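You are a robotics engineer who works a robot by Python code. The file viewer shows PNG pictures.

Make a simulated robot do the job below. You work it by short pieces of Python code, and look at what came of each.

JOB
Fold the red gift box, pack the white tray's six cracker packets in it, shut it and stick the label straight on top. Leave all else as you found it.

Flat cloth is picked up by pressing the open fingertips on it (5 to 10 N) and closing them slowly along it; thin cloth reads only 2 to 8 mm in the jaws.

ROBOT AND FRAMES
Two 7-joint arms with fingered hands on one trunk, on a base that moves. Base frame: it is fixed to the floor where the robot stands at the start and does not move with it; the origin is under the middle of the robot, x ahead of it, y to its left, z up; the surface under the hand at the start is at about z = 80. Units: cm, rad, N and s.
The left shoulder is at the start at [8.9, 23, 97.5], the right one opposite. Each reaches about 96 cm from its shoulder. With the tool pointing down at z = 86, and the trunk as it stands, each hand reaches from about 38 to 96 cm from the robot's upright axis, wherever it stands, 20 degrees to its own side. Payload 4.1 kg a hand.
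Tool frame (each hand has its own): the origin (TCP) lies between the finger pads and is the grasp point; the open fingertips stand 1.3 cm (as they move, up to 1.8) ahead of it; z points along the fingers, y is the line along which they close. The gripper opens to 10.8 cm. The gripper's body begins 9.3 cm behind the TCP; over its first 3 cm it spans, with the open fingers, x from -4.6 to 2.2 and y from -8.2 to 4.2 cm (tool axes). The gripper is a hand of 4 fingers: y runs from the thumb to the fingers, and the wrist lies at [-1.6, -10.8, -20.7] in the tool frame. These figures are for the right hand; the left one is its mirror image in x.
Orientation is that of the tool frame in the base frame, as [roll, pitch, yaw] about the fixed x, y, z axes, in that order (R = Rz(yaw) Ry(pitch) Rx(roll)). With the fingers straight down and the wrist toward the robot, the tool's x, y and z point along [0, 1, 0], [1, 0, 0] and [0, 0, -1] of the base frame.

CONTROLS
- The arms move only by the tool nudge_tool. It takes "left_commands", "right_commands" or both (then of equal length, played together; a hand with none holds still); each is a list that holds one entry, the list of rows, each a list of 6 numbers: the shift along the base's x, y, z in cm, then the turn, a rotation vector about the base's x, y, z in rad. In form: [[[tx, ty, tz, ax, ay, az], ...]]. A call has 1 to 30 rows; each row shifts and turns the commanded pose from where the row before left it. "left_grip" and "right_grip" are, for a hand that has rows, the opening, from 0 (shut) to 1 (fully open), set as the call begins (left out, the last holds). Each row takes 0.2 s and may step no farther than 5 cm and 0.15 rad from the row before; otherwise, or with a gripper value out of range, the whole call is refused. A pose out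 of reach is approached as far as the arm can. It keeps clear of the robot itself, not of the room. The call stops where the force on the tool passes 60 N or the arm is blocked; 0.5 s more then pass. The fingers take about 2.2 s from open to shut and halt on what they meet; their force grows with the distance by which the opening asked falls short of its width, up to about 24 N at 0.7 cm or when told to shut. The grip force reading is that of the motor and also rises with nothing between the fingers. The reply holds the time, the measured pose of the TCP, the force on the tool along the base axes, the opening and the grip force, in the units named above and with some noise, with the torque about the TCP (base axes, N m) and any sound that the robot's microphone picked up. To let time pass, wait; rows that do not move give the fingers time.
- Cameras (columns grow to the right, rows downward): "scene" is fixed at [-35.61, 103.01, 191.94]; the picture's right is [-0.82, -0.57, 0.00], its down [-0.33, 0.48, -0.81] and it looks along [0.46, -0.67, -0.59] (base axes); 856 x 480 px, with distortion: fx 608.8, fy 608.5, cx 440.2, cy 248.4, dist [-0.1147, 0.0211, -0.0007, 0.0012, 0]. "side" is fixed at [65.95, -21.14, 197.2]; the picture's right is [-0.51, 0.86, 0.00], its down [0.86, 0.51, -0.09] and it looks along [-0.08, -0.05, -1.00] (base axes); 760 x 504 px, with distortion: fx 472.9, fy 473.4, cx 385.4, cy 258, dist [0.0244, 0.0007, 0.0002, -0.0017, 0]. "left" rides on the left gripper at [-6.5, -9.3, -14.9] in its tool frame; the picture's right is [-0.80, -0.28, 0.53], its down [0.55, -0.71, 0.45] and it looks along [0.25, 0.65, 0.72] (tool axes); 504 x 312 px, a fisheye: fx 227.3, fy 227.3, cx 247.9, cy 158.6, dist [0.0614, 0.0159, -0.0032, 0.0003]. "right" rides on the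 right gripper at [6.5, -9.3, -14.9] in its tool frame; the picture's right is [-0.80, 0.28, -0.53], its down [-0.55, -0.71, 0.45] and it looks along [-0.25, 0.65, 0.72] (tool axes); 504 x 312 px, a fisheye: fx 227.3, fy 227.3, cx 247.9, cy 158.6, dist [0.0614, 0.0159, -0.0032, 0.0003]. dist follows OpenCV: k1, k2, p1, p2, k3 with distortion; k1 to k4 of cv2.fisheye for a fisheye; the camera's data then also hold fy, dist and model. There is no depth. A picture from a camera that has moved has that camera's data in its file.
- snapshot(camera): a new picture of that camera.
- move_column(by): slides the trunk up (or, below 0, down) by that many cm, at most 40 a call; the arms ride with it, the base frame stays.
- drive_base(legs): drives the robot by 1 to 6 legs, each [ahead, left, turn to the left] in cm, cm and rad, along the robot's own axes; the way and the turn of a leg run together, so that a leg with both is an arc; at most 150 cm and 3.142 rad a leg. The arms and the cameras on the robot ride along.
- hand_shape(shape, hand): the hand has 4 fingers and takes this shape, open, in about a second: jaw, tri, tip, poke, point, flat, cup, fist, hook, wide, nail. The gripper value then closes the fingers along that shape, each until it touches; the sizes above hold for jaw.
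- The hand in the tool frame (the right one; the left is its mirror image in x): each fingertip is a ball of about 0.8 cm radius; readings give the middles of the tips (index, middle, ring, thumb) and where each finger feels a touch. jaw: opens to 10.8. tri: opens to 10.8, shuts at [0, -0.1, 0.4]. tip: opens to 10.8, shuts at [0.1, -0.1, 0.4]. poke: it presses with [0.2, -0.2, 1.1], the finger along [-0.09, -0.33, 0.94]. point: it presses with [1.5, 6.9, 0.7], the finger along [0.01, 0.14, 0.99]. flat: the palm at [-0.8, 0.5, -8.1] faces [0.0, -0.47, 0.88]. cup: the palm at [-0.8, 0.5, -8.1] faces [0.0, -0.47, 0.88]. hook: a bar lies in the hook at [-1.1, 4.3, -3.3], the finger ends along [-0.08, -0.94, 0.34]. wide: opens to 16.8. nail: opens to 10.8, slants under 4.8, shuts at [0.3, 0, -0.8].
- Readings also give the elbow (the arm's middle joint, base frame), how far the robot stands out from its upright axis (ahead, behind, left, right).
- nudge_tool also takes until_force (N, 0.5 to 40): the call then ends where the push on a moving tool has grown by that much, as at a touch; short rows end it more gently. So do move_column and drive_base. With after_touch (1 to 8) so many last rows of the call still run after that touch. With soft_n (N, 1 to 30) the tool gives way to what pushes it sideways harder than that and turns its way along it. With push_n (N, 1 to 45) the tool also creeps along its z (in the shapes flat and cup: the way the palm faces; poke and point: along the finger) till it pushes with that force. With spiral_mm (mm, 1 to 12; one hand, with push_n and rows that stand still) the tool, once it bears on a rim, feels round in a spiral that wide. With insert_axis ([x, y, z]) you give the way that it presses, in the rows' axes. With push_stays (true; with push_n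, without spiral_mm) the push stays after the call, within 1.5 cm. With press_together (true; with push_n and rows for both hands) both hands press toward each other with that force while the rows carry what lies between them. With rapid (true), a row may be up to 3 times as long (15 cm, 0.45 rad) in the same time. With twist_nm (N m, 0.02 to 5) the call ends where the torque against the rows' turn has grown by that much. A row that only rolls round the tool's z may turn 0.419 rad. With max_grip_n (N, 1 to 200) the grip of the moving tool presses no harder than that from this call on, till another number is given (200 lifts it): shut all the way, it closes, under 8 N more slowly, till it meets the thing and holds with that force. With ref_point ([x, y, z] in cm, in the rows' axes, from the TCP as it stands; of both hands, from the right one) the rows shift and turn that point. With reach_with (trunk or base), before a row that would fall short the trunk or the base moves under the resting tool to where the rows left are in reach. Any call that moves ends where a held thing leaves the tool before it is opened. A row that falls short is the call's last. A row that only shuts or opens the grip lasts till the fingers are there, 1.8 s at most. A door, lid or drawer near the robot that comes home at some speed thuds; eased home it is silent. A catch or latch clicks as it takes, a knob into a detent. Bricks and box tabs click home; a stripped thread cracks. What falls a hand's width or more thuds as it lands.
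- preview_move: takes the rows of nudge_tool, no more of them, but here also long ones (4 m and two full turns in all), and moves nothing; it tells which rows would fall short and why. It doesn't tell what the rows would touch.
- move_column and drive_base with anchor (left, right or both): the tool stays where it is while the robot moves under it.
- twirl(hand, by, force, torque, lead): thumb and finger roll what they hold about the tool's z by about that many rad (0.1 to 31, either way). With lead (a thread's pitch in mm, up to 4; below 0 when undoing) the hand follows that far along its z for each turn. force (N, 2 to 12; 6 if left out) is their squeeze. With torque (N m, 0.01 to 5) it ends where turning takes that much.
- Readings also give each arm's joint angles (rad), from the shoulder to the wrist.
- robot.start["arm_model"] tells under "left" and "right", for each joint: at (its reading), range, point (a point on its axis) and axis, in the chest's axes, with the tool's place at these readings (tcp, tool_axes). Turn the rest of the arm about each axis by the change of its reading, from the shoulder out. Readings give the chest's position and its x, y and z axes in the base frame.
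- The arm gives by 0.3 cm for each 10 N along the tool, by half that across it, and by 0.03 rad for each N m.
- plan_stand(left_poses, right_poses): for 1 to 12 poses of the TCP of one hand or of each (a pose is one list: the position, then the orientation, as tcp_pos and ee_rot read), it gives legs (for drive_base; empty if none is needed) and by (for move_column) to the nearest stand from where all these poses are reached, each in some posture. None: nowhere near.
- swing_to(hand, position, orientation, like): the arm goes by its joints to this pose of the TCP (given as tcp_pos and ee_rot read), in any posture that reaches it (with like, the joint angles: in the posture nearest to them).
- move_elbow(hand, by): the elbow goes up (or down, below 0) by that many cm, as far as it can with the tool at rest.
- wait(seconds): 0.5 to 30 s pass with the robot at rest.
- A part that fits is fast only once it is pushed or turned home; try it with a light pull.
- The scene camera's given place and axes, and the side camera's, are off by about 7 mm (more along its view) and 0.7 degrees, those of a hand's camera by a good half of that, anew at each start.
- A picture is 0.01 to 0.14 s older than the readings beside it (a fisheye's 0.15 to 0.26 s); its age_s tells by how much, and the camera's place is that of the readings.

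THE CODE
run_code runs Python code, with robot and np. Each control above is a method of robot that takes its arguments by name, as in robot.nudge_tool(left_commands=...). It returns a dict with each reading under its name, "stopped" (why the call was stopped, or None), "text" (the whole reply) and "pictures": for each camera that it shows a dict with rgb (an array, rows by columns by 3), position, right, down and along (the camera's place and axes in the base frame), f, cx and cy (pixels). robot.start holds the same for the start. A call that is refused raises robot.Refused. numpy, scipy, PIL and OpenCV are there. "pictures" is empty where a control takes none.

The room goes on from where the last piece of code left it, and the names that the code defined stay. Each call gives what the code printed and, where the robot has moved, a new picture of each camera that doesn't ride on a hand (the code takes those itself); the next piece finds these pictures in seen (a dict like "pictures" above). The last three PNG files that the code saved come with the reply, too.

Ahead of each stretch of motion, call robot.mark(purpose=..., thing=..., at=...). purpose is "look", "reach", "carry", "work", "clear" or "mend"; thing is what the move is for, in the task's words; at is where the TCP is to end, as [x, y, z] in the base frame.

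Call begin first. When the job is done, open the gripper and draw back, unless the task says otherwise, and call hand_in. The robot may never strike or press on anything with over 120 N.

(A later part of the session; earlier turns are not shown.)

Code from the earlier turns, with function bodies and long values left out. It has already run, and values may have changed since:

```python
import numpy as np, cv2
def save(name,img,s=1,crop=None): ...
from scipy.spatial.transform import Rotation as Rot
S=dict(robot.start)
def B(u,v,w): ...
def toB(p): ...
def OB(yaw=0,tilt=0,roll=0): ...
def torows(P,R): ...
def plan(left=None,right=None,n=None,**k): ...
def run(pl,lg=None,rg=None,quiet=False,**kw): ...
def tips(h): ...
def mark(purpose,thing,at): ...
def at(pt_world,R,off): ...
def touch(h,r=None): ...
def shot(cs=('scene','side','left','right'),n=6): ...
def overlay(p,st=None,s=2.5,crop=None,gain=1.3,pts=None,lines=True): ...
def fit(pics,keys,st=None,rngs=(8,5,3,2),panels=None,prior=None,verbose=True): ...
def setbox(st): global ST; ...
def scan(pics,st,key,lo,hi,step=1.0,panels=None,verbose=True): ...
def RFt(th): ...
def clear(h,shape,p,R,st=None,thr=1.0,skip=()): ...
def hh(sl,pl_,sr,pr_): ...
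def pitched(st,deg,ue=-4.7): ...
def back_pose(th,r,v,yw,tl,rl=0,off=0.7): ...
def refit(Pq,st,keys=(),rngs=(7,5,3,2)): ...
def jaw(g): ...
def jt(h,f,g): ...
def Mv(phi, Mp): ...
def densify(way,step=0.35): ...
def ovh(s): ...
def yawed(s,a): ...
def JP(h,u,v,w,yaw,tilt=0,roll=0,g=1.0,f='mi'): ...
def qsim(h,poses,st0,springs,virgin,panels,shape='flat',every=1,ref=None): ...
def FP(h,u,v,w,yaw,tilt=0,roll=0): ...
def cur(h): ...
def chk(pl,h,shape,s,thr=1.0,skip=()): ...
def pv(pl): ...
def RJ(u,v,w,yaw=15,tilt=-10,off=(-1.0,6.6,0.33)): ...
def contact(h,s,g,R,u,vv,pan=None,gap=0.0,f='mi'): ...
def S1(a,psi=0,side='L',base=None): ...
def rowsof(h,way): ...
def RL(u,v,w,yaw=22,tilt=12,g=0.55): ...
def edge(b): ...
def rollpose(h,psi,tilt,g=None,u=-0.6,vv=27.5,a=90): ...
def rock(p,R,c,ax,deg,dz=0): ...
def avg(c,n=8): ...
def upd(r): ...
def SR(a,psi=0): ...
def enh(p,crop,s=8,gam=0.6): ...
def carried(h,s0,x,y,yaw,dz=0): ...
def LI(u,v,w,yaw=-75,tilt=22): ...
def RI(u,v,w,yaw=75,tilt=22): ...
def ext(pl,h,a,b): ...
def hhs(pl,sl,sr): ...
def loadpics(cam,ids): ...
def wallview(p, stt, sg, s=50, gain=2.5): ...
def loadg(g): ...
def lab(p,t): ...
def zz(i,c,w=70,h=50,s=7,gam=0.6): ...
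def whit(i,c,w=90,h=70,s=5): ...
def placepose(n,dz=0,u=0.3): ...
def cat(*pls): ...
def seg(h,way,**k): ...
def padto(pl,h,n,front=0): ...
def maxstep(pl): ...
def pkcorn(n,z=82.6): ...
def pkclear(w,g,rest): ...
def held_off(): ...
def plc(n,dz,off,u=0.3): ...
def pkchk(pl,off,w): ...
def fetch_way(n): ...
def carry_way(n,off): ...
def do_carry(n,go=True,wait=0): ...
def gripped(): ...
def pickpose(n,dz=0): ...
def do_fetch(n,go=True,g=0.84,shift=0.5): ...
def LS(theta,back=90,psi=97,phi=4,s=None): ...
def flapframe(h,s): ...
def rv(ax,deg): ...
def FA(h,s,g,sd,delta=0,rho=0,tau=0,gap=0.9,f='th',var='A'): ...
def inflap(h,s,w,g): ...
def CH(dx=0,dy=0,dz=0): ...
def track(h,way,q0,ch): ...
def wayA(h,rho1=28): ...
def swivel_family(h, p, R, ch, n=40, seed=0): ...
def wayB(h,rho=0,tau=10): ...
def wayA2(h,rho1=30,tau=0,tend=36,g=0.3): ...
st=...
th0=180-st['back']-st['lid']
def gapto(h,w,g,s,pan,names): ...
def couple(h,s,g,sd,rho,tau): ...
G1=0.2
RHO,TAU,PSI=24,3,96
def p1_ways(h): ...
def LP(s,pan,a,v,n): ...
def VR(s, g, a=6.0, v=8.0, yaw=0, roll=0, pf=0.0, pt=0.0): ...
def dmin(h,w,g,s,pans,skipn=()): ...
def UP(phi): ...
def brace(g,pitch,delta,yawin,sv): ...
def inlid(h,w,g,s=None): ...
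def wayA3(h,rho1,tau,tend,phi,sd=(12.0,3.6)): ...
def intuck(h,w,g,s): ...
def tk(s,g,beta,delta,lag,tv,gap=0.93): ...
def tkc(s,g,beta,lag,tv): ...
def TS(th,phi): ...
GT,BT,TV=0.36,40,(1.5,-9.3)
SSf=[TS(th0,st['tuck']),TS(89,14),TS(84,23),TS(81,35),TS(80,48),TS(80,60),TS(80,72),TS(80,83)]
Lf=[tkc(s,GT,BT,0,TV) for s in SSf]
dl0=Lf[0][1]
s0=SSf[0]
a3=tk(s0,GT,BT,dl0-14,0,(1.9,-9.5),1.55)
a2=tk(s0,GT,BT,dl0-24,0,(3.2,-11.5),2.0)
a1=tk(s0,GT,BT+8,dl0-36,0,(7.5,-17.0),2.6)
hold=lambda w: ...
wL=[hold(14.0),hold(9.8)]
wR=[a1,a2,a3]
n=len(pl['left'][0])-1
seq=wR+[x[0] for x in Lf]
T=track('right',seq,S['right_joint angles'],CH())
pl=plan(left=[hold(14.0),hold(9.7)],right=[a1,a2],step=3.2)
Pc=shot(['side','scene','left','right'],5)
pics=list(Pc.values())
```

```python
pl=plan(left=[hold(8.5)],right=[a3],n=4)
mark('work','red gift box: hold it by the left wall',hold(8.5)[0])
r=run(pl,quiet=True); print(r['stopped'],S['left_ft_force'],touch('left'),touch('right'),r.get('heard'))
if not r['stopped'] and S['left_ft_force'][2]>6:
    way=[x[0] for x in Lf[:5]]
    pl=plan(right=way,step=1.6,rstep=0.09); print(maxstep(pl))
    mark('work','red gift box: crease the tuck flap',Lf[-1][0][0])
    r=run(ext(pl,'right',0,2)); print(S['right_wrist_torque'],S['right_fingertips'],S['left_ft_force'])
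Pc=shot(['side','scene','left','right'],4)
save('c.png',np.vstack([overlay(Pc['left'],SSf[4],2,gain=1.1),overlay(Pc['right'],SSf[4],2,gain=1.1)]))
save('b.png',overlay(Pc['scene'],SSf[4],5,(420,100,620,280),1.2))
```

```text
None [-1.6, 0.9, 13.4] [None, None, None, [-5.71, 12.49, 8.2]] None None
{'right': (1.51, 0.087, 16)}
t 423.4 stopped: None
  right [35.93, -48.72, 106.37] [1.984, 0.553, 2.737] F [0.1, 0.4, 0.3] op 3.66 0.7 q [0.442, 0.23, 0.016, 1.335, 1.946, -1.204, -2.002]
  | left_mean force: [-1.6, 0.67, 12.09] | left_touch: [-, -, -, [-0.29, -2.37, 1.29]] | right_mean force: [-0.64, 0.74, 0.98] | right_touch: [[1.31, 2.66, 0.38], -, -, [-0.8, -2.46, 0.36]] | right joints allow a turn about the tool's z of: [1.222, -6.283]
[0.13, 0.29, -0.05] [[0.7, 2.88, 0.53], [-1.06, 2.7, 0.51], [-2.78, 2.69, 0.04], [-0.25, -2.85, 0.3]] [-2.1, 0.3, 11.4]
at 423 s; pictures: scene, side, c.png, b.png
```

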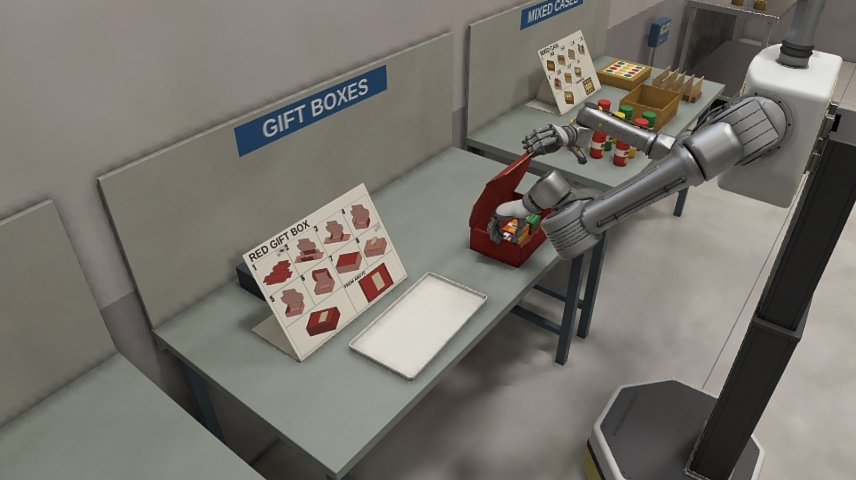

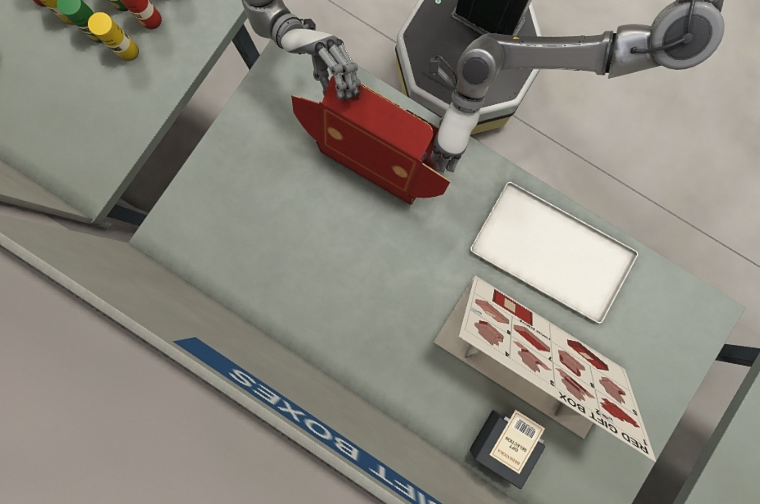

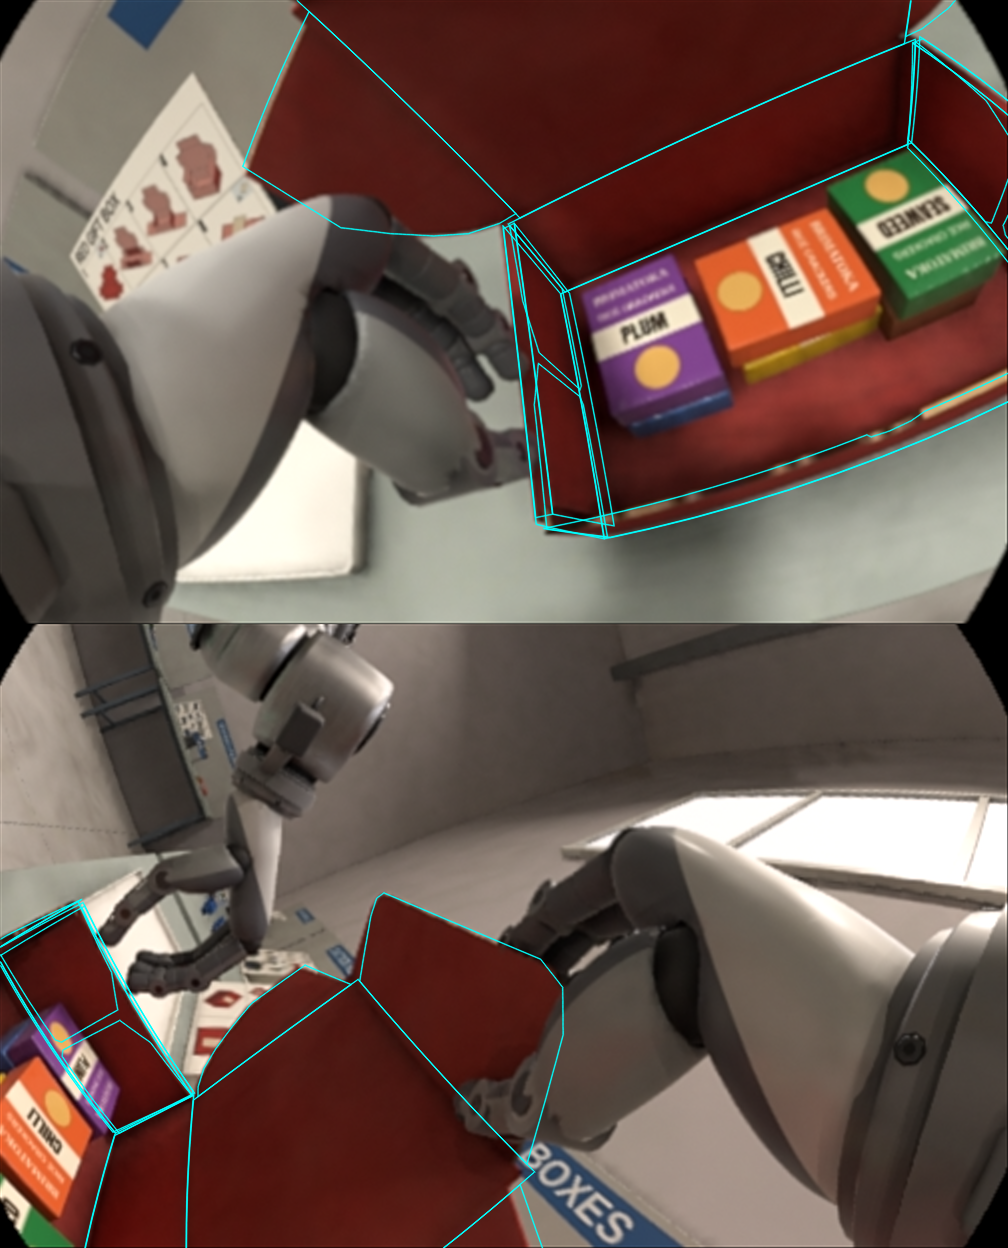

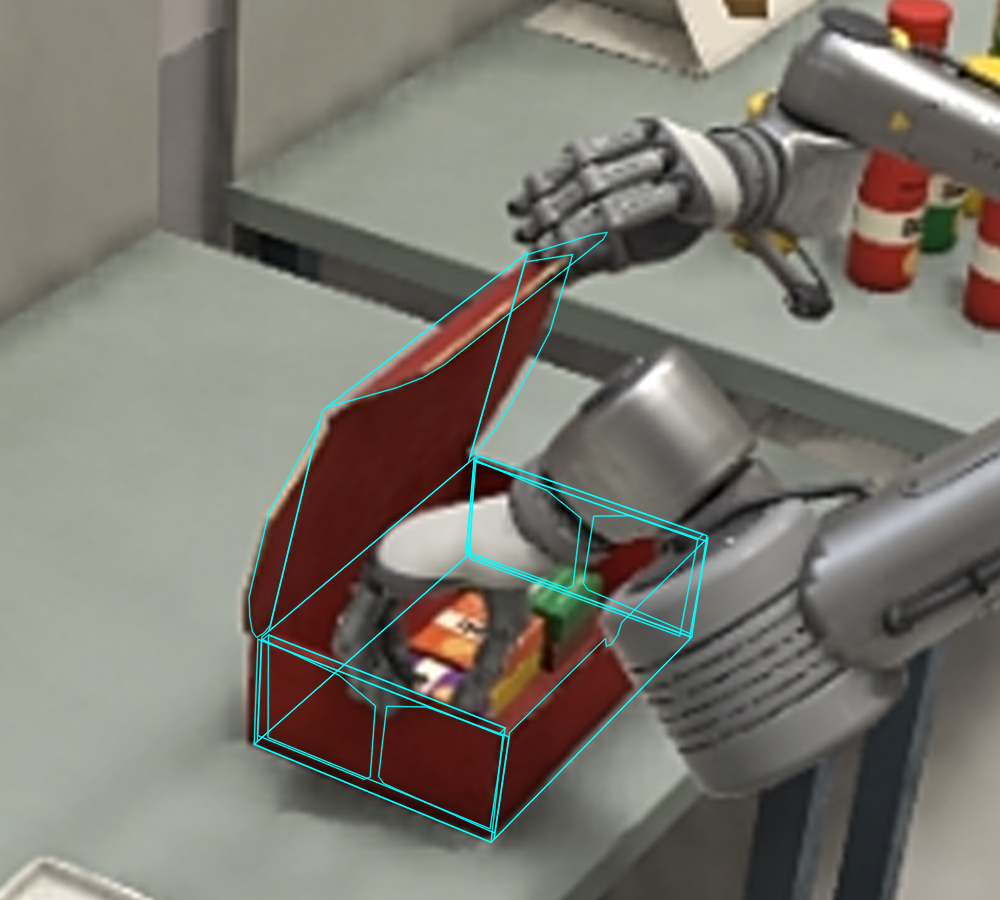

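```python
way=[x[0] for x in Lf[5:]]
pl=plan(right=way,step=1.6,rstep=0.1); print(maxstep(pl))
r=run(ext(pl,'right',0,2)); print(S['right_wrist_torque'],S['right_fingertips'],S['left_ft_force'])
Pc=shot(['side','scene','left','right'],4); pics=list(Pc.values())
s2=fit(pics,['x','y','yaw','back','lid','tuck'],SSf[-1],panels=['oL','oR','front','back','dL','dR','tuck','lid'],rngs=(5,3,2))
save('c.png',np.vstack([overlay(Pc['left'],s2,2,gain=1.1),overlay(Pc['right'],s2,2,gain=1.1)]))
```

```text
{'right': (0.31, 0.085, 9)}
t 425.8 stopped: None
  right [35.15, -48.75, 104.44] [1.501, 1.077, 2.364] F [0.0, 0.8, 0.3] op 3.65 0.4 q [0.501, 0.185, 0.098, 1.061, 2.04, -1.494, -2.791]
  | left_mean force: [-2.01, 0.48, 10.71] | left_touch: [-, -, -, [-0.3, -2.27, 1.21]] | right_mean force: [0.22, 1.0, -0.16] | right_touch: [[1.34, 2.74, 0.36], -, -, [-0.83, -2.56, 0.44]] | right joints allow a turn about the tool's z of: [2.967, -0.524]
[0.17, 0.24, 0.0] [[0.77, 2.85, 0.54], [-0.97, 2.71, 0.31], [-2.77, 2.79, 0.02], [-0.25, -2.85, 0.3]] [-1.5, -0.2, 11.8]
[93, 144, 56, 14] {'x': np.float64(33.92), 'y': np.float64(-40.7), 'yaw': np.float64(-0.06), 'back': np.float64(86.86), 'lid': np.float64(16.48), 'tuck': np.float64(69.98)} res 0.44
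at 426 s; pictures: scene, side, c.png
```

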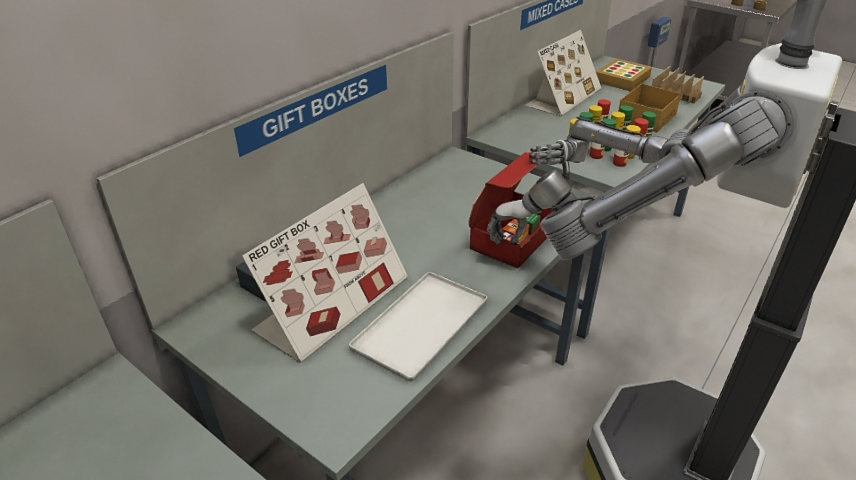

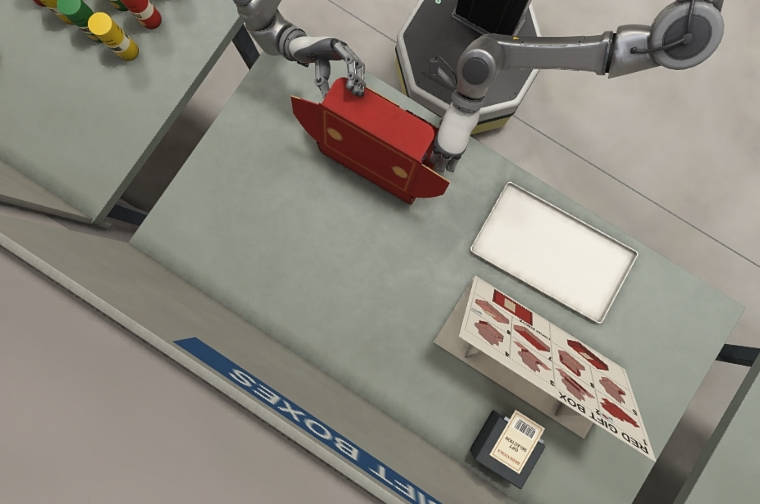

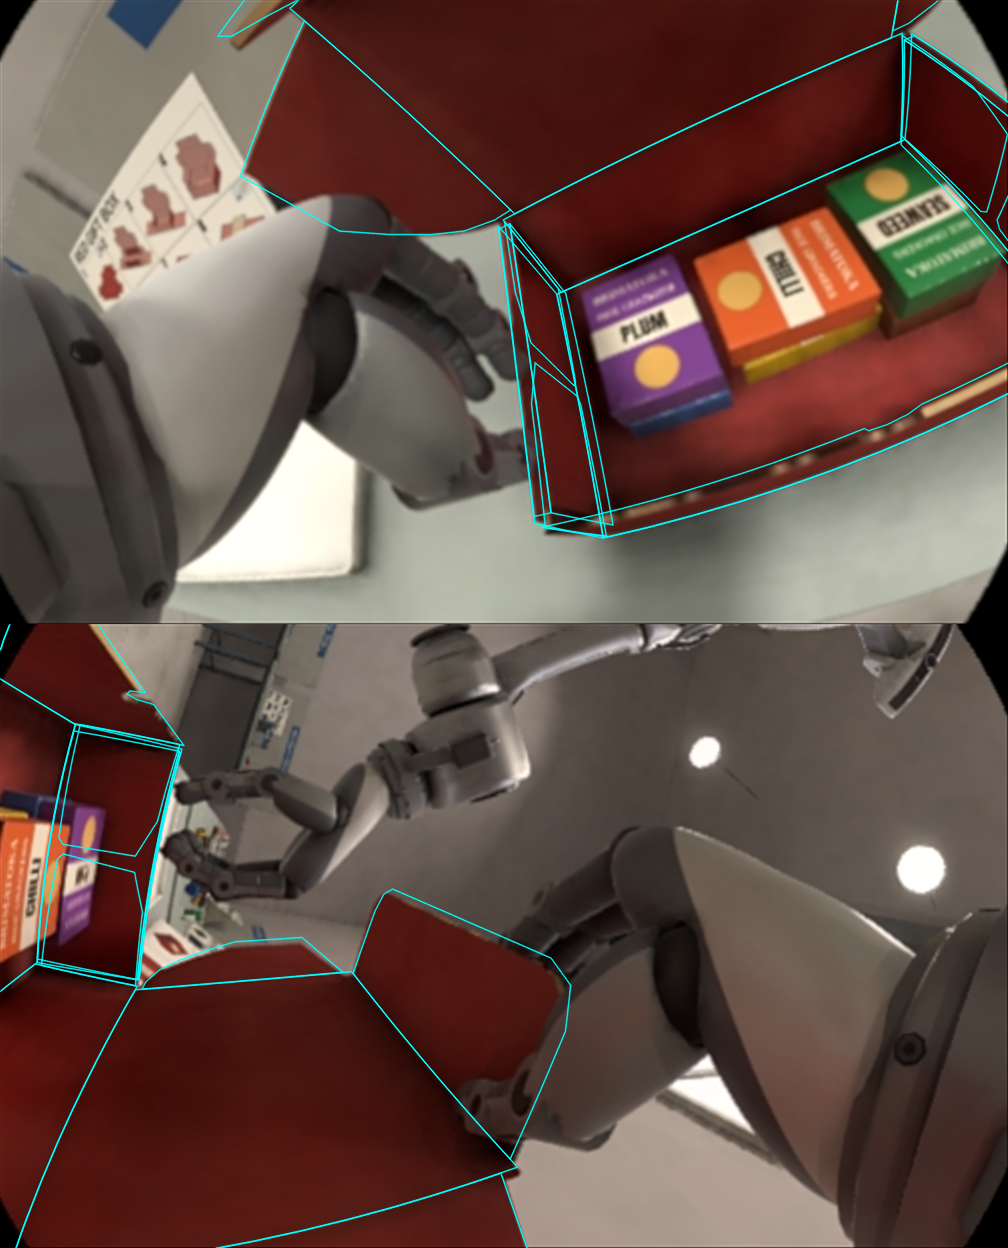

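```python
tR=[np.array(x) for x in touch('right') if x is not None]; d=tR[0]-tR[1]; print(tR,'tuck elevation',np.degrees(np.arctan2(d[2],-d[0])))
st=dict(st,x=33.75,y=-40.8,yaw=-0.6); setbox(st)
sR=dict(st,back=82,lid=10,tuck=42); 
def TS2(th,phi,b): return dict(st,back=b,lid=180-th-b,tuck=phi)
th0=88; TAU=15; RHO=26
def p1_ways(h,s,sd=(12.0,3.5)):
    p0=s['dL' if h=='left' else 'dR']; b=s['back']; tk_=s['tuck']; t0=180-b-s['lid']
    s0=LS(t0,b,p0,tk_,s); d0=4
    pre=FA(h,s0,G1,(17.4,2.9),d0,2,15,1.75); ins=FA(h,s0,G1,(12.4,2.1),d0+3,2,15,1.7)
    fold=[]
    for k in np.linspace(0,1,7):
        psi=p0+(68-p0)*k; ss=LS(t0,b,psi,tk_,s); fold.append((couple(h,ss,G1,(12.4,2.0),3+(RHO-3)*k,TAU)[0],ss))
    sp=LS(t0,b,PSI,tk_,s); pin=(FA(h,sp,0.02,sd,0,RHO,TAU,0.55),sp)
    return pre,ins,fold,pin
W={h:p1_ways(h,sR) for h in ('left','right')}
sb1=TS2(83,62,87); sb2=TS2(87,44,83)
rel=[tkc(sb1,GT,BT,0,TV)[0],tk(sb2,GT,BT,dl0-8,0,(1.7,-9.5),1.25),tk(sR,GT,BT,dl0-28,0,(2.6,-12.5),2.0),tk(sR,GT,BT+5,dl0-50,0,(3.5,-16.5),2.0)]
preR=W['right'][0]; preL=W['left'][0]
wR=rel+[(preR[0]+[-1.0,-2.5,2.0],(Rot.from_matrix([rel[-1][1],preR[1]]).mean([0.3,0.7])).as_matrix()),preR]
a=seg('right',[cur('right')]+wR,step=2.6,rstep=0.13); n=len(a['right'][0])-1
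pL,RL_=cur('left')
wL=[(pL,RL_),(pL+[0,0.5,3],RL_),(B(-1.0,17.5,19),Rot.from_matrix([RL_,preL[1]]).mean([0.6,0.4]).as_matrix()),(B(3.0,18.0,26.5),preL[1]),(preL[0]+[-0.8,0.8,0.8],preL[1]),preL]
b=seg('left',wL,n=n-9); b=ext(b,'left',9,0)
pl={**b,**a}; print(maxstep(pl))
for i in range(n+1):
    s=SSf[-1] if i<2 else (sb1 if i<5 else (sb2 if i<7 else sR))
    print(i,clear('left',jaw(0.2),pl['left'][0][i],pl['left'][1][i].as_matrix(),s,1.5,skip=('sL','oL','iL','eFL','eBL')),'|',clear('right',jaw(GT),pl['right'][0][i],pl['right'][1][i].as_matrix(),s,1.5))
pv(pl)
```

```text
[array([-0.43, -5.6 , 24.57]), array([ 3.99, -9.2 , 23.97])] tuck elevation 7.730455332336708
{'left': (2.04, 0.048, 24), 'right': (1.75, 0.124, 24)}
0  | thT-tuck -0.0, ixT-tuck -0.0, thT-lid 0.7, th2-dR 1.4
1  | thT-tuck -0.1, ixT-tuck 0.2, thT-lid 0.5, th2-dR 1.3
2  | miT-tuck -0.1, ixT-tuck 0.2, thT-tuck 0.7, riT-tuck 1.5
3  | ix2-tuck -0.9, thT-tuck 0.4, miT-tuck 0.7, thT-lid 1.3
4  | ixT-tuck -0.2, thT-tuck 0.1, thT-lid 0.9, miT-tuck 1.4
5  | miT-tuck -0.8, riT-tuck 0.8, ixT-tuck 0.8, thT-tuck 1.4
6  | ix2-tuck -0.4, miT-tuck 0.2, thT-tuck 0.9
7  | ix2-tuck -0.8, miT-tuck 0.5, thT-tuck 0.9
8  | ixT-tuck -0.4, thT-tuck 0.7, miT-tuck 1.2
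9  | ixT-tuck 0.2, thT-tuck 0.8
10  | ixT-tuck 0.6, thT-tuck 0.9
11  | ixT-tuck 1.0, thT-tuck 1.1
12  | ixT-tuck 1.4
13  | 
14  | 
15  | 
16  | 
17  | 
18  | 
19  | 
20  | 
21  | 
22  | 
23  | 
24  | 
24 rows: every row is in reach
left fingertips at the last pose, as now bent (base frame): [[44.2, -26.3, 105.3], [43.8, -24.5, 104.8], [43.4, -22.8, 104.7], [40.3, -26.3, 105.2]]
right fingertips at the last pose, as now bent (base frame): [[45.4, -55.5, 105.2], [44.9, -57.2, 104.9], [44.8, -59.1, 104.8], [39.6, -55.8, 105.2]]
at 426 s; pictures: scene, side
```

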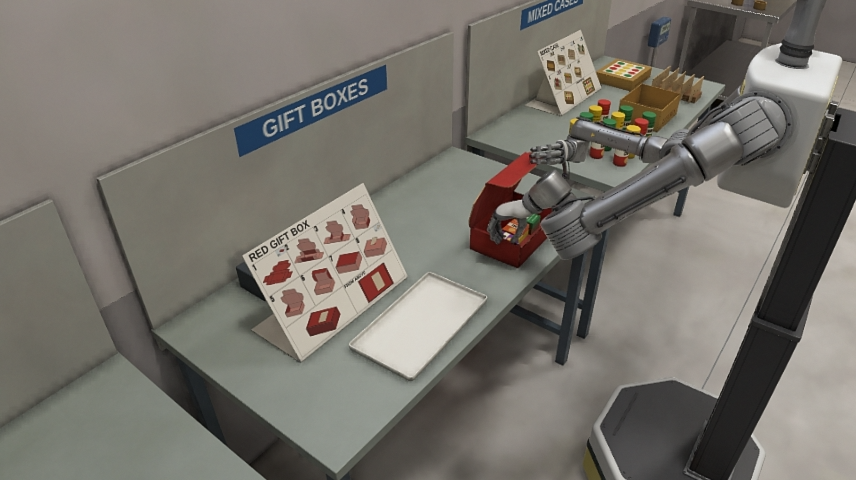

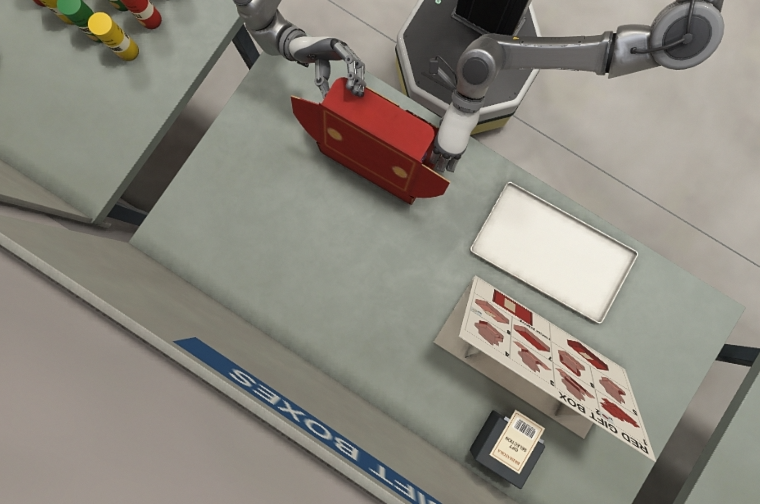

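```python
mark('reach','dust flaps of the red gift box',preR[0])
r=run(pl,lg=0.2,rg=GT)
Pc=shot(['side','scene','left','right'],6); pics=list(Pc.values())
s2=dict(sR); s2=scan(pics,s2,'lid',0,20,1); s2=scan(pics,s2,'tuck',20,65,1)
s2=fit(pics,['x','y','yaw','back','lid','tuck','dL','dR'],s2,panels=['oL','oR','front','back','dL','dR','tuck','lid'],rngs=(5,3,2))
save('c.png',np.vstack([overlay(Pc['left'],s2,2,gain=1.1),overlay(Pc['right'],s2,2,gain=1.1)]))
save('b.png',overlay(Pc['scene'],s2,5,(420,100,620,280),1.2))
save('a.png',overlay(Pc['side'],s2,5,(260,40,480,220),1.3))
```

```text
t 431.9 stopped: None
  left [42.19, -25.72, 105.46] [3.141, 0.273, 1.835] F [-0.8, 0.6, -0.2] op 2.15 0.0 q [0.927, 0.789, -1.157, 1.665, 0.538, -1.066, 1.593]
  right [42.41, -55.94, 105.4] [3.14, -0.27, 1.44] F [-0.1, 0.7, 0.9] op 3.84 0.2 q [0.618, 0.209, -0.314, 1.543, 0.23, -1.351, 0.724]
  | left joints allow a turn about the tool's z of: [0.873, -2.094] | right joints allow a turn about the tool's z of: [1.92, -1.92]
lid best 13.0 per cam {'side': np.float64(13.0), 'scene': np.float64(11.0), 'left': np.float64(13.0), 'right': np.float64(13.0)}
tuck best 34.0 per cam {'side': np.float64(34.0), 'scene': np.float64(35.0), 'left': np.float64(33.0), 'right': np.float64(22.0)}
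[102, 79, 75, 78] {'x': np.float64(33.9), 'y': np.float64(-40.69), 'yaw': np.float64(-0.54), 'back': np.float64(82.25), 'lid': np.float64(13.15), 'tuck': np.float64(30.68), 'dL': np.float64(14.12), 'dR': np.float64(1.03)} res 0.56
at 432 s; pictures: scene, side, c.png, b.png, a.png
```

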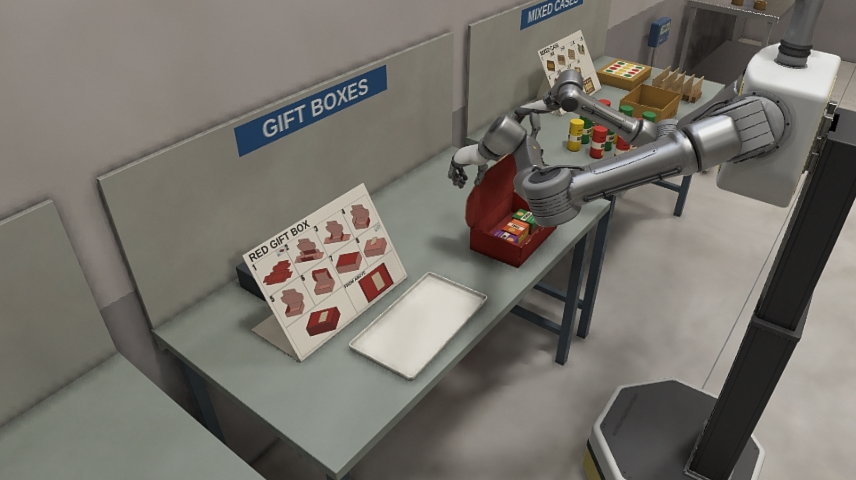

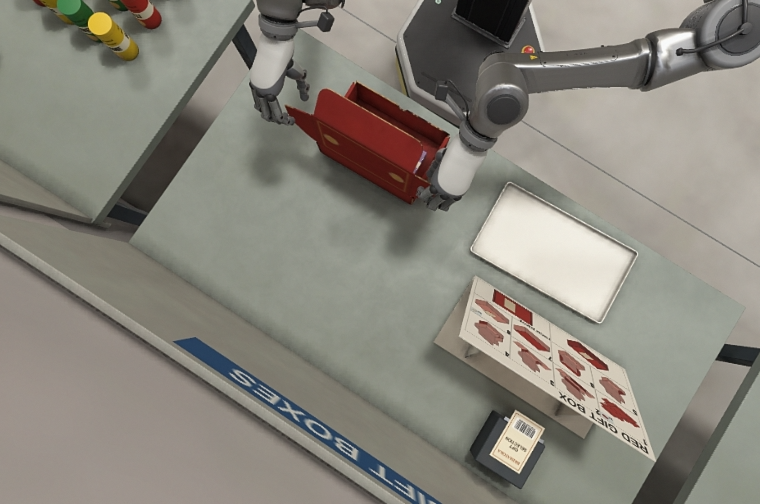

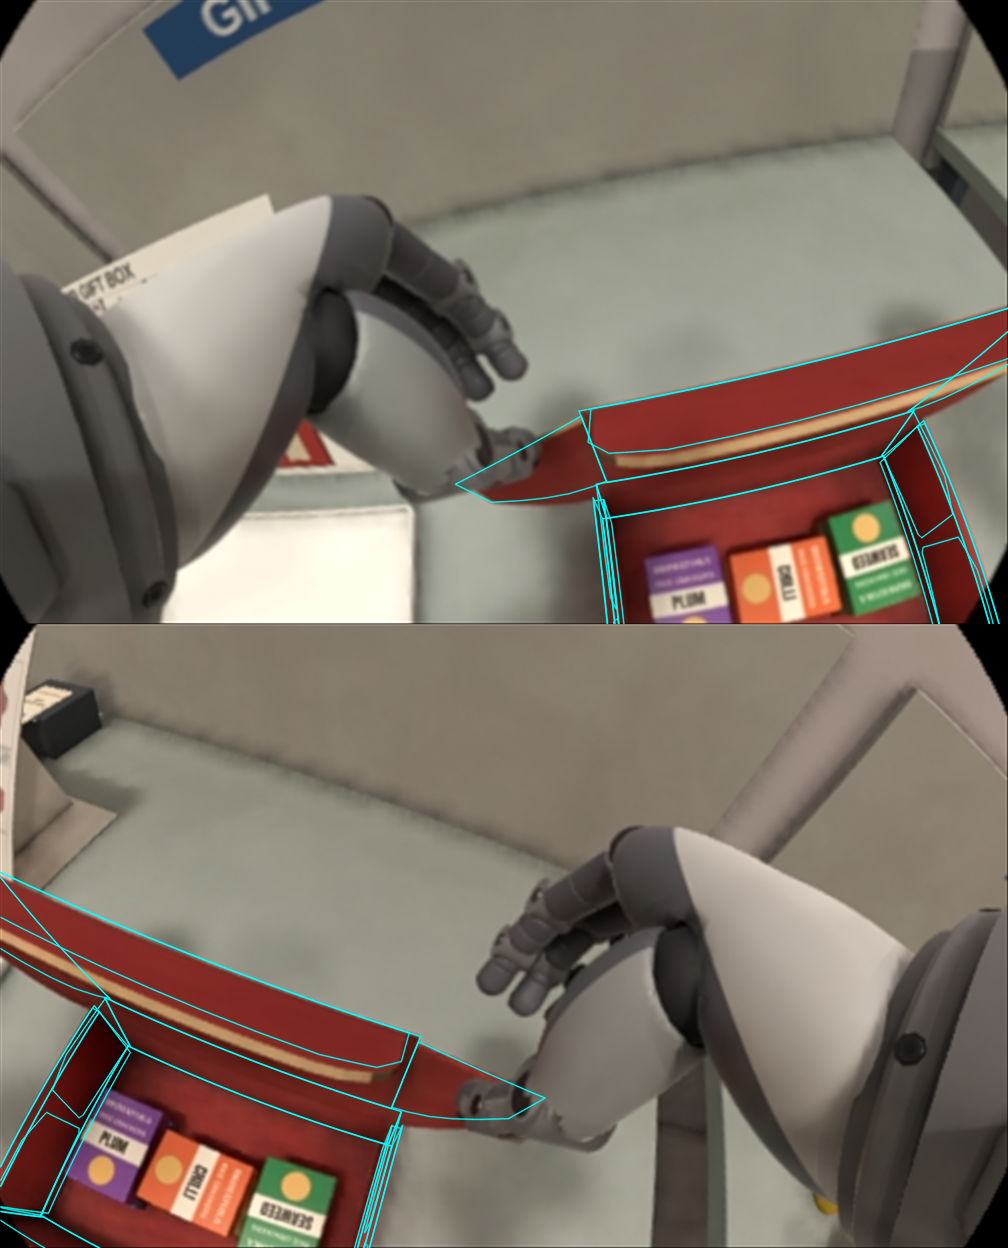

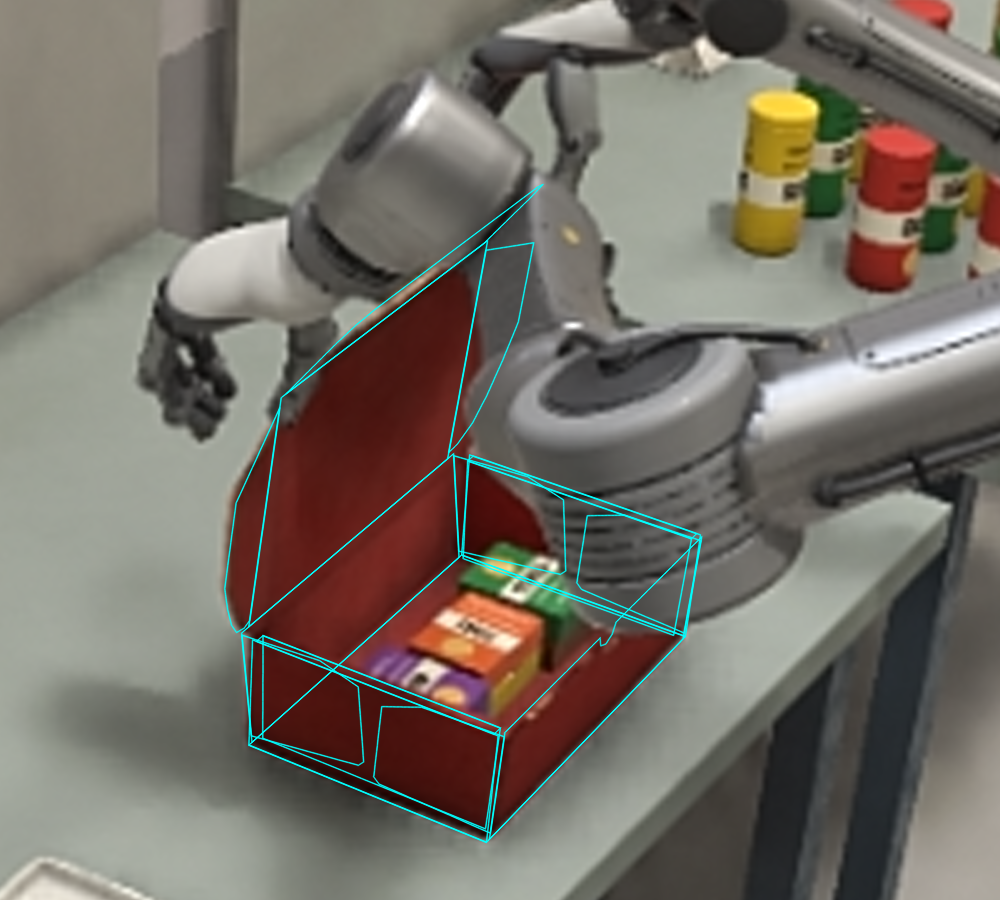

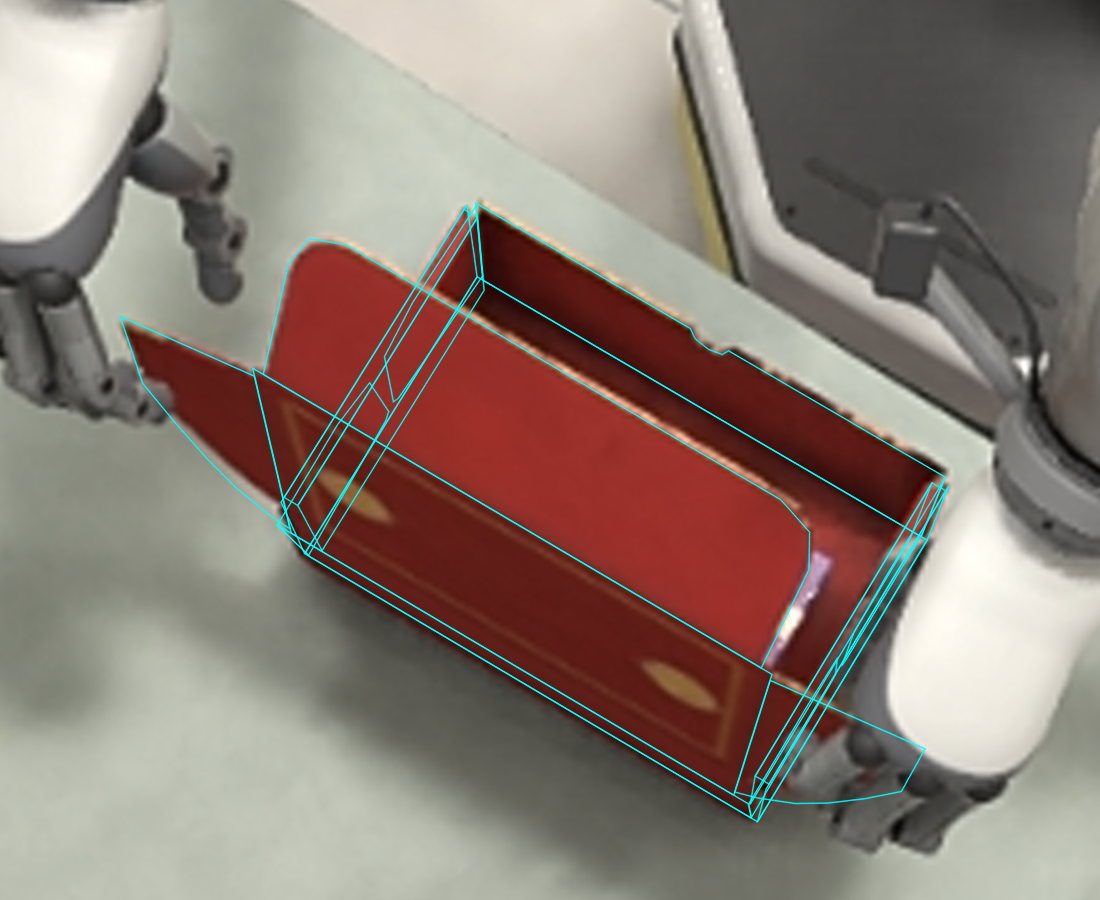

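```python
st=dict(s2,tuck=35,x=33.85,y=-40.75,yaw=-0.6,dL=13,dR=2); setbox(st); th0=180-st['back']-st['lid']; print(th0)
TAU=10; RHO=25; SD=(12.2,3.4)
def p1_ways(h,s,sd=SD):
    p0=s['dL' if h=='left' else 'dR']; b=s['back']; tk_=s['tuck']; t0=180-b-s['lid']
    s0=LS(t0,b,p0,tk_,s); d0=4
    pre=FA(h,s0,G1,(16.6,2.6),d0,2,14,1.75); ins=FA(h,s0,G1,(12.4,2.0),d0+5,2,13,1.65)
    fold=[]
    for k in np.linspace(0,1,7):
        psi=p0+(68-p0)*k; ss=LS(t0,b,psi,tk_,s); fold.append((couple(h,ss,G1,(12.4,1.85),3+(RHO-3)*k,13+(TAU-13)*k)[0],ss))
    sp=LS(t0,b,PSI,tk_,s); pin=(FA(h,sp,0.02,sd,0,RHO,TAU,0.55),sp)
    low=[]
    for t in (76,68,60,52,46,41):
        ss=LS(t,min(89.5,b+0.62*(t0-t)),PSI,tk_,s); low.append((FA(h,ss,0.02,(sd[0]-0.1,sd[1]),0,RHO,TAU,0.55),ss))
    return pre,ins,fold,pin,low
W={h:p1_ways(h,st) for h in ('left','right')}
for h in W:
    pre,ins,fold,pin,low=W[h]
    print(h,'ins',inflap(h,st,ins,G1),clear(h,jaw(G1),*ins,st,1.2))
    for w,s in fold[::2]: print('   ',inflap(h,s,w,G1)['ri'],clear(h,jaw(G1),*w,s,1.2))
    print('   pin',clear(h,jaw(0.02),*pin[0],pin[1],1.2),'| open',inflap(h,dict(pin[1],dL=86,dR=86),pin[0],G1),dmin(h,pin[0],G1,pin[1],['tuck']))
    print('   low',clear(h,jaw(0.02),*low[-1][0],low[-1][1],2.0))
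seqs={h:[W[h][0],W[h][1]]+[x[0] for x in W[h][2]]+[W[h][3][0]]+[x[0] for x in W[h][4]] for h in W}
pv({**rowsof('left',seqs['left']),**rowsof('right',seqs['right'])})
```

```text
84.59698329354774
left ins {'ix': [12.34, 1.64, -2.26], 'mi': [11.91, 3.47, -1.96], 'ri': [11.89, 5.29, -1.67], 'th': [12.4, 2.0, 1.65]} thT-dL 0.7, riT-dL 0.8, miT-dL 1.1
    [11.83, 6.15, -0.87] thT-dL -0.0, riT-dL -0.0, th0-tuck 0.8, miT-dL 0.9, thT-lid 1.1
    [11.4, 6.08, -0.87] thT-dL -0.0, riT-dL -0.0, th0-tuck 0.4, miT-dL 0.9, thT-lid 1.1
    [10.98, 5.95, -0.87] thT-dL -0.0, riT-dL -0.0, th0-tuck 0.2, miT-dL 0.9, thT-lid 1.1
    [10.58, 5.79, -0.87] thT-dL -0.0, riT-dL -0.0, th0-tuck 0.1, miT-dL 0.8, thT-lid 1.1
   pin th2-dL -0.4, miT-dL 0.2, riT-dL 0.2, ixT-dL 0.3, th0-tuck 0.3 | open {'ix': [10.98, 2.89, -1.57], 'mi': [10.68, 4.71, -1.11], 'ri': [10.75, 6.53, -0.83], 'th': [12.57, 3.24, 2.0]} (0.17, 'th0', 'tuck')
   low th2-dL -0.4, miT-dL 0.2, riT-dL 0.2, ixT-dL 0.3, th0-tuck 0.3, riT-sL 1.6, riT-iL 1.6, riT-oL 1.7, palm0-tuck 1.8, riT-eFL 1.9, ixT-lid 1.9
right ins {'ix': [12.34, 1.64, -2.26], 'mi': [11.91, 3.47, -1.96], 'ri': [11.89, 5.29, -1.67], 'th': [12.4, 2.0, 1.65]} thT-dR 0.7, riT-dR 0.8, miT-dR 1.1
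    [11.83, 6.15, -0.87] thT-dR -0.0, riT-dR -0.0, miT-dR 0.9, thT-lid 1.1
    [11.4, 6.08, -0.87] thT-dR -0.0, riT-dR -0.0, th0-tuck 0.7, miT-dR 0.9, thT-lid 1.1
    [10.98, 5.95, -0.87] thT-dR -0.0, riT-dR -0.0, th0-tuck 0.3, miT-dR 0.9, thT-lid 1.1
    [10.58, 5.79, -0.87] thT-dR -0.0, riT-dR -0.0, th0-tuck 0.1, miT-dR 0.8, thT-lid 1.1
   pin th2-dR -0.4, miT-dR 0.2, riT-dR 0.2, ixT-dR 0.3, th0-tuck 0.3 | open {'ix': [10.98, 2.89, -1.57], 'mi': [10.68, 4.71, -1.11], 'ri': [10.75, 6.53, -0.83], 'th': [12.57, 3.24, 2.0]} (0.17, 'th0', 'tuck')
   low th2-dR -0.4, miT-dR 0.2, riT-dR 0.2, ixT-dR 0.3, th0-tuck 0.3, riT-sR 1.6, riT-iR 1.6, riT-oR 1.7, palm0-tuck 1.8, ixT-lid 1.9, riT-eFR 1.9
16 rows: every row is in reach
left fingertips at the last pose, as now bent (base frame): [[32.3, -27.0, 93.0], [31.3, -27.2, 91.4], [30.1, -27.3, 90.2], [30.7, -30.4, 93.5]]
right fingertips at the last pose, as now bent (base frame): [[32.2, -55.3, 92.8], [31.2, -55.0, 91.2], [30.0, -54.9, 89.8], [30.2, -50.3, 93.8]]
at 432 s; pictures: scene, side
```

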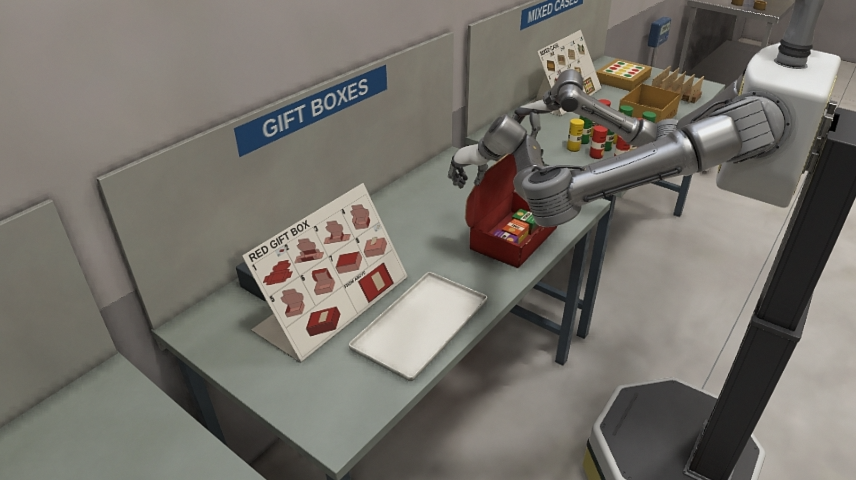

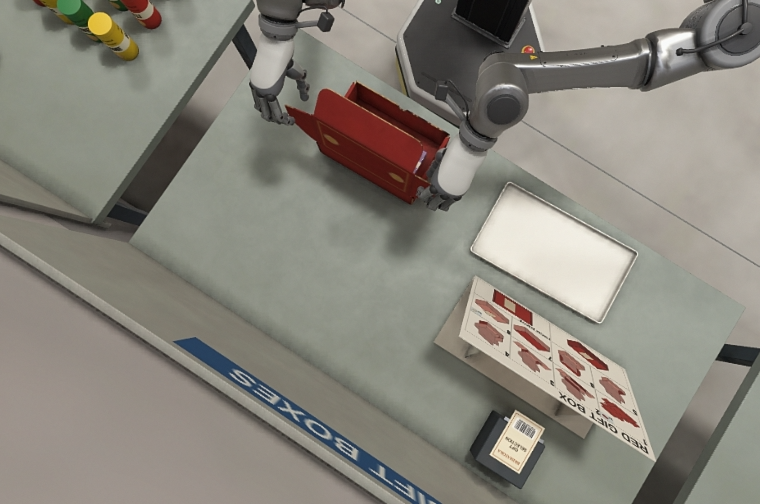

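```python
TAU=14; RHO=26; SD=(12.0,3.4)
def p1_ways(h,s,sd=SD):
    p0=s['dL' if h=='left' else 'dR']; b=s['back']; tk_=s['tuck']; t0=180-b-s['lid']
    s0=LS(t0,b,p0,tk_,s); d0=4
    pre=FA(h,s0,G1,(16.6,2.6),d0,4,15,1.75); ins=FA(h,s0,G1,(12.1,2.1),d0+5,9,17,1.65)
    fold=[]
    for k in np.linspace(0,1,7):
        psi=p0+(68-p0)*k; ss=LS(t0,b,psi,tk_,s); fold.append((couple(h,ss,G1,(12.0,2.05),11+(RHO+1-11)*k**0.8,17+(TAU-17)*k)[0],ss))
    sp=LS(t0,b,PSI,tk_,s); pin=(FA(h,sp,0.02,sd,0,RHO,TAU,0.65),sp)
    low=[]
    for t in (76,68,60,52,46,42):
        ss=LS(t,min(89.5,b+0.62*(t0-t)),PSI,tk_,s); low.append((FA(h,ss,0.02,(sd[0]-0.1,sd[1]),0,RHO,TAU,0.65),ss))
    return pre,ins,fold,pin,low
W={h:p1_ways(h,st) for h in ('left','right')}
for h in W:
    pre,ins,fold,pin,low=W[h]
    print(h,'ins',inflap(h,st,ins,G1),clear(h,jaw(G1),*ins,st,1.2))
    for w,s in fold[::2]: print('   ',inflap(h,s,w,G1)['ri'],clear(h,jaw(G1),*w,s,1.2))
    print('   pin',clear(h,jaw(0.02),*pin[0],pin[1],1.2),'| open',inflap(h,dict(pin[1],dL=86,dR=86),pin[0],G1),dmin(h,pin[0],G1,pin[1],['tuck']))
    print('   low',clear(h,jaw(0.02),*low[-1][0],low[-1][1],2.0))
seqs={h:[W[h][0],W[h][1]]+[x[0] for x in W[h][2]]+[W[h][3][0]]+[x[0] for x in W[h][4]] for h in W}
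t=robot.preview_move(**{h+'_commands':[torows(*rowsof(h,seqs[h])[h])] for h in seqs}); print(t['text'][:200])
for h in W:
    T=track(h,seqs[h],S[h+'_joint angles'],CH()); print([float(t[2]) for t in T],T[-1][0])
```

```text
left ins {'ix': [11.64, 1.74, -2.24], 'mi': [11.09, 3.52, -1.87], 'ri': [10.95, 5.34, -1.56], 'th': [12.1, 2.1, 1.65]} riT-dL 0.7, thT-dL 0.7, miT-dL 1.0
    [10.72, 6.2, -0.87] thT-dL -0.0, riT-dL -0.0, miT-dL 0.9
    [10.35, 6.07, -0.87] thT-dL -0.0, riT-dL -0.0, miT-dL 0.9
    [10.11, 5.96, -0.87] thT-dL -0.0, riT-dL -0.0, miT-dL 0.8
    [9.9, 5.85, -0.87] thT-dL -0.0, riT-dL -0.0, miT-dL 0.8, th0-tuck 0.9
   pin th1-dL -0.4, riT-dL -0.0, miT-dL 0.0, ixT-dL 0.2, th0-tuck 0.8 | open {'ix': [10.79, 2.87, -1.48], 'mi': [10.37, 4.65, -0.96], 'ri': [10.33, 6.46, -0.62], 'th': [12.38, 3.22, 2.1]} (0.75, 'th0', 'tuck')
   low th1-dL -0.4, riT-dL -0.0, miT-dL 0.0, ixT-dL 0.2, th0-tuck 0.9, riT-sL 1.5, riT-iL 1.5, ri2-oL 1.6, ixT-lid 1.9, riT-eFL 1.9
right ins {'ix': [11.64, 1.74, -2.24], 'mi': [11.09, 3.52, -1.87], 'ri': [10.95, 5.34, -1.56], 'th': [12.1, 2.1, 1.65]} riT-dR 0.7, thT-dR 0.7, miT-dR 1.0
    [10.72, 6.2, -0.87] thT-dR -0.0, riT-dR -0.0, miT-dR 0.9
    [10.35, 6.07, -0.87] thT-dR -0.0, riT-dR -0.0, miT-dR 0.9
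    [10.11, 5.96, -0.87] thT-dR -0.0, riT-dR -0.0, miT-dR 0.8
    [9.9, 5.85, -0.87] thT-dR -0.0, riT-dR -0.0, miT-dR 0.8, th0-tuck 0.9
   pin th1-dR -0.4, riT-dR -0.0, miT-dR 0.0, ixT-dR 0.2, th0-tuck 0.8 | open {'ix': [10.79, 2.87, -1.48], 'mi': [10.37, 4.65, -0.96], 'ri': [10.33, 6.46, -0.62], 'th': [12.38, 3.22, 2.1]} (0.75, 'th0', 'tuck')
   low th1-dR -0.4, riT-dR -0.0, miT-dR 0.0, ixT-dR 0.2, th0-tuck 0.9, riT-sR 1.5, riT-iR 1.5, ri2-oR 1.6, ixT-lid 1.9, ri2-eFR 1.9
every row is in reach
left fingertips at the last pose, as now bent (base frame): [[32.5, -27.1, 93.1], [31.6, -27.4, 91.4], [30.5, -27.5, 90.1], [30.9, -30.5, 93.6]]
right fingertips at the last pose
[0.86, 0.9, 0.67, 0.6, 0.52, 0.44, 0.37, 0.33, 0.3, 0.25, 0.36, 0.4, 0.4, 0.39, 0.36, 0.33] [ 0.01 -0.07 -0.37  1.49 -0.87 -0.78  2.65]
[0.9, 1.0, 0.78, 0.69, 0.59, 0.49, 0.39, 0.33, 0.29, 0.25, 0.35, 0.37, 0.37, 0.36, 0.34, 0.27] [ 0.03 -0.08 -0.43  1.46 -0.92 -0.82  2.73]
at 432 s; pictures: scene, side
```

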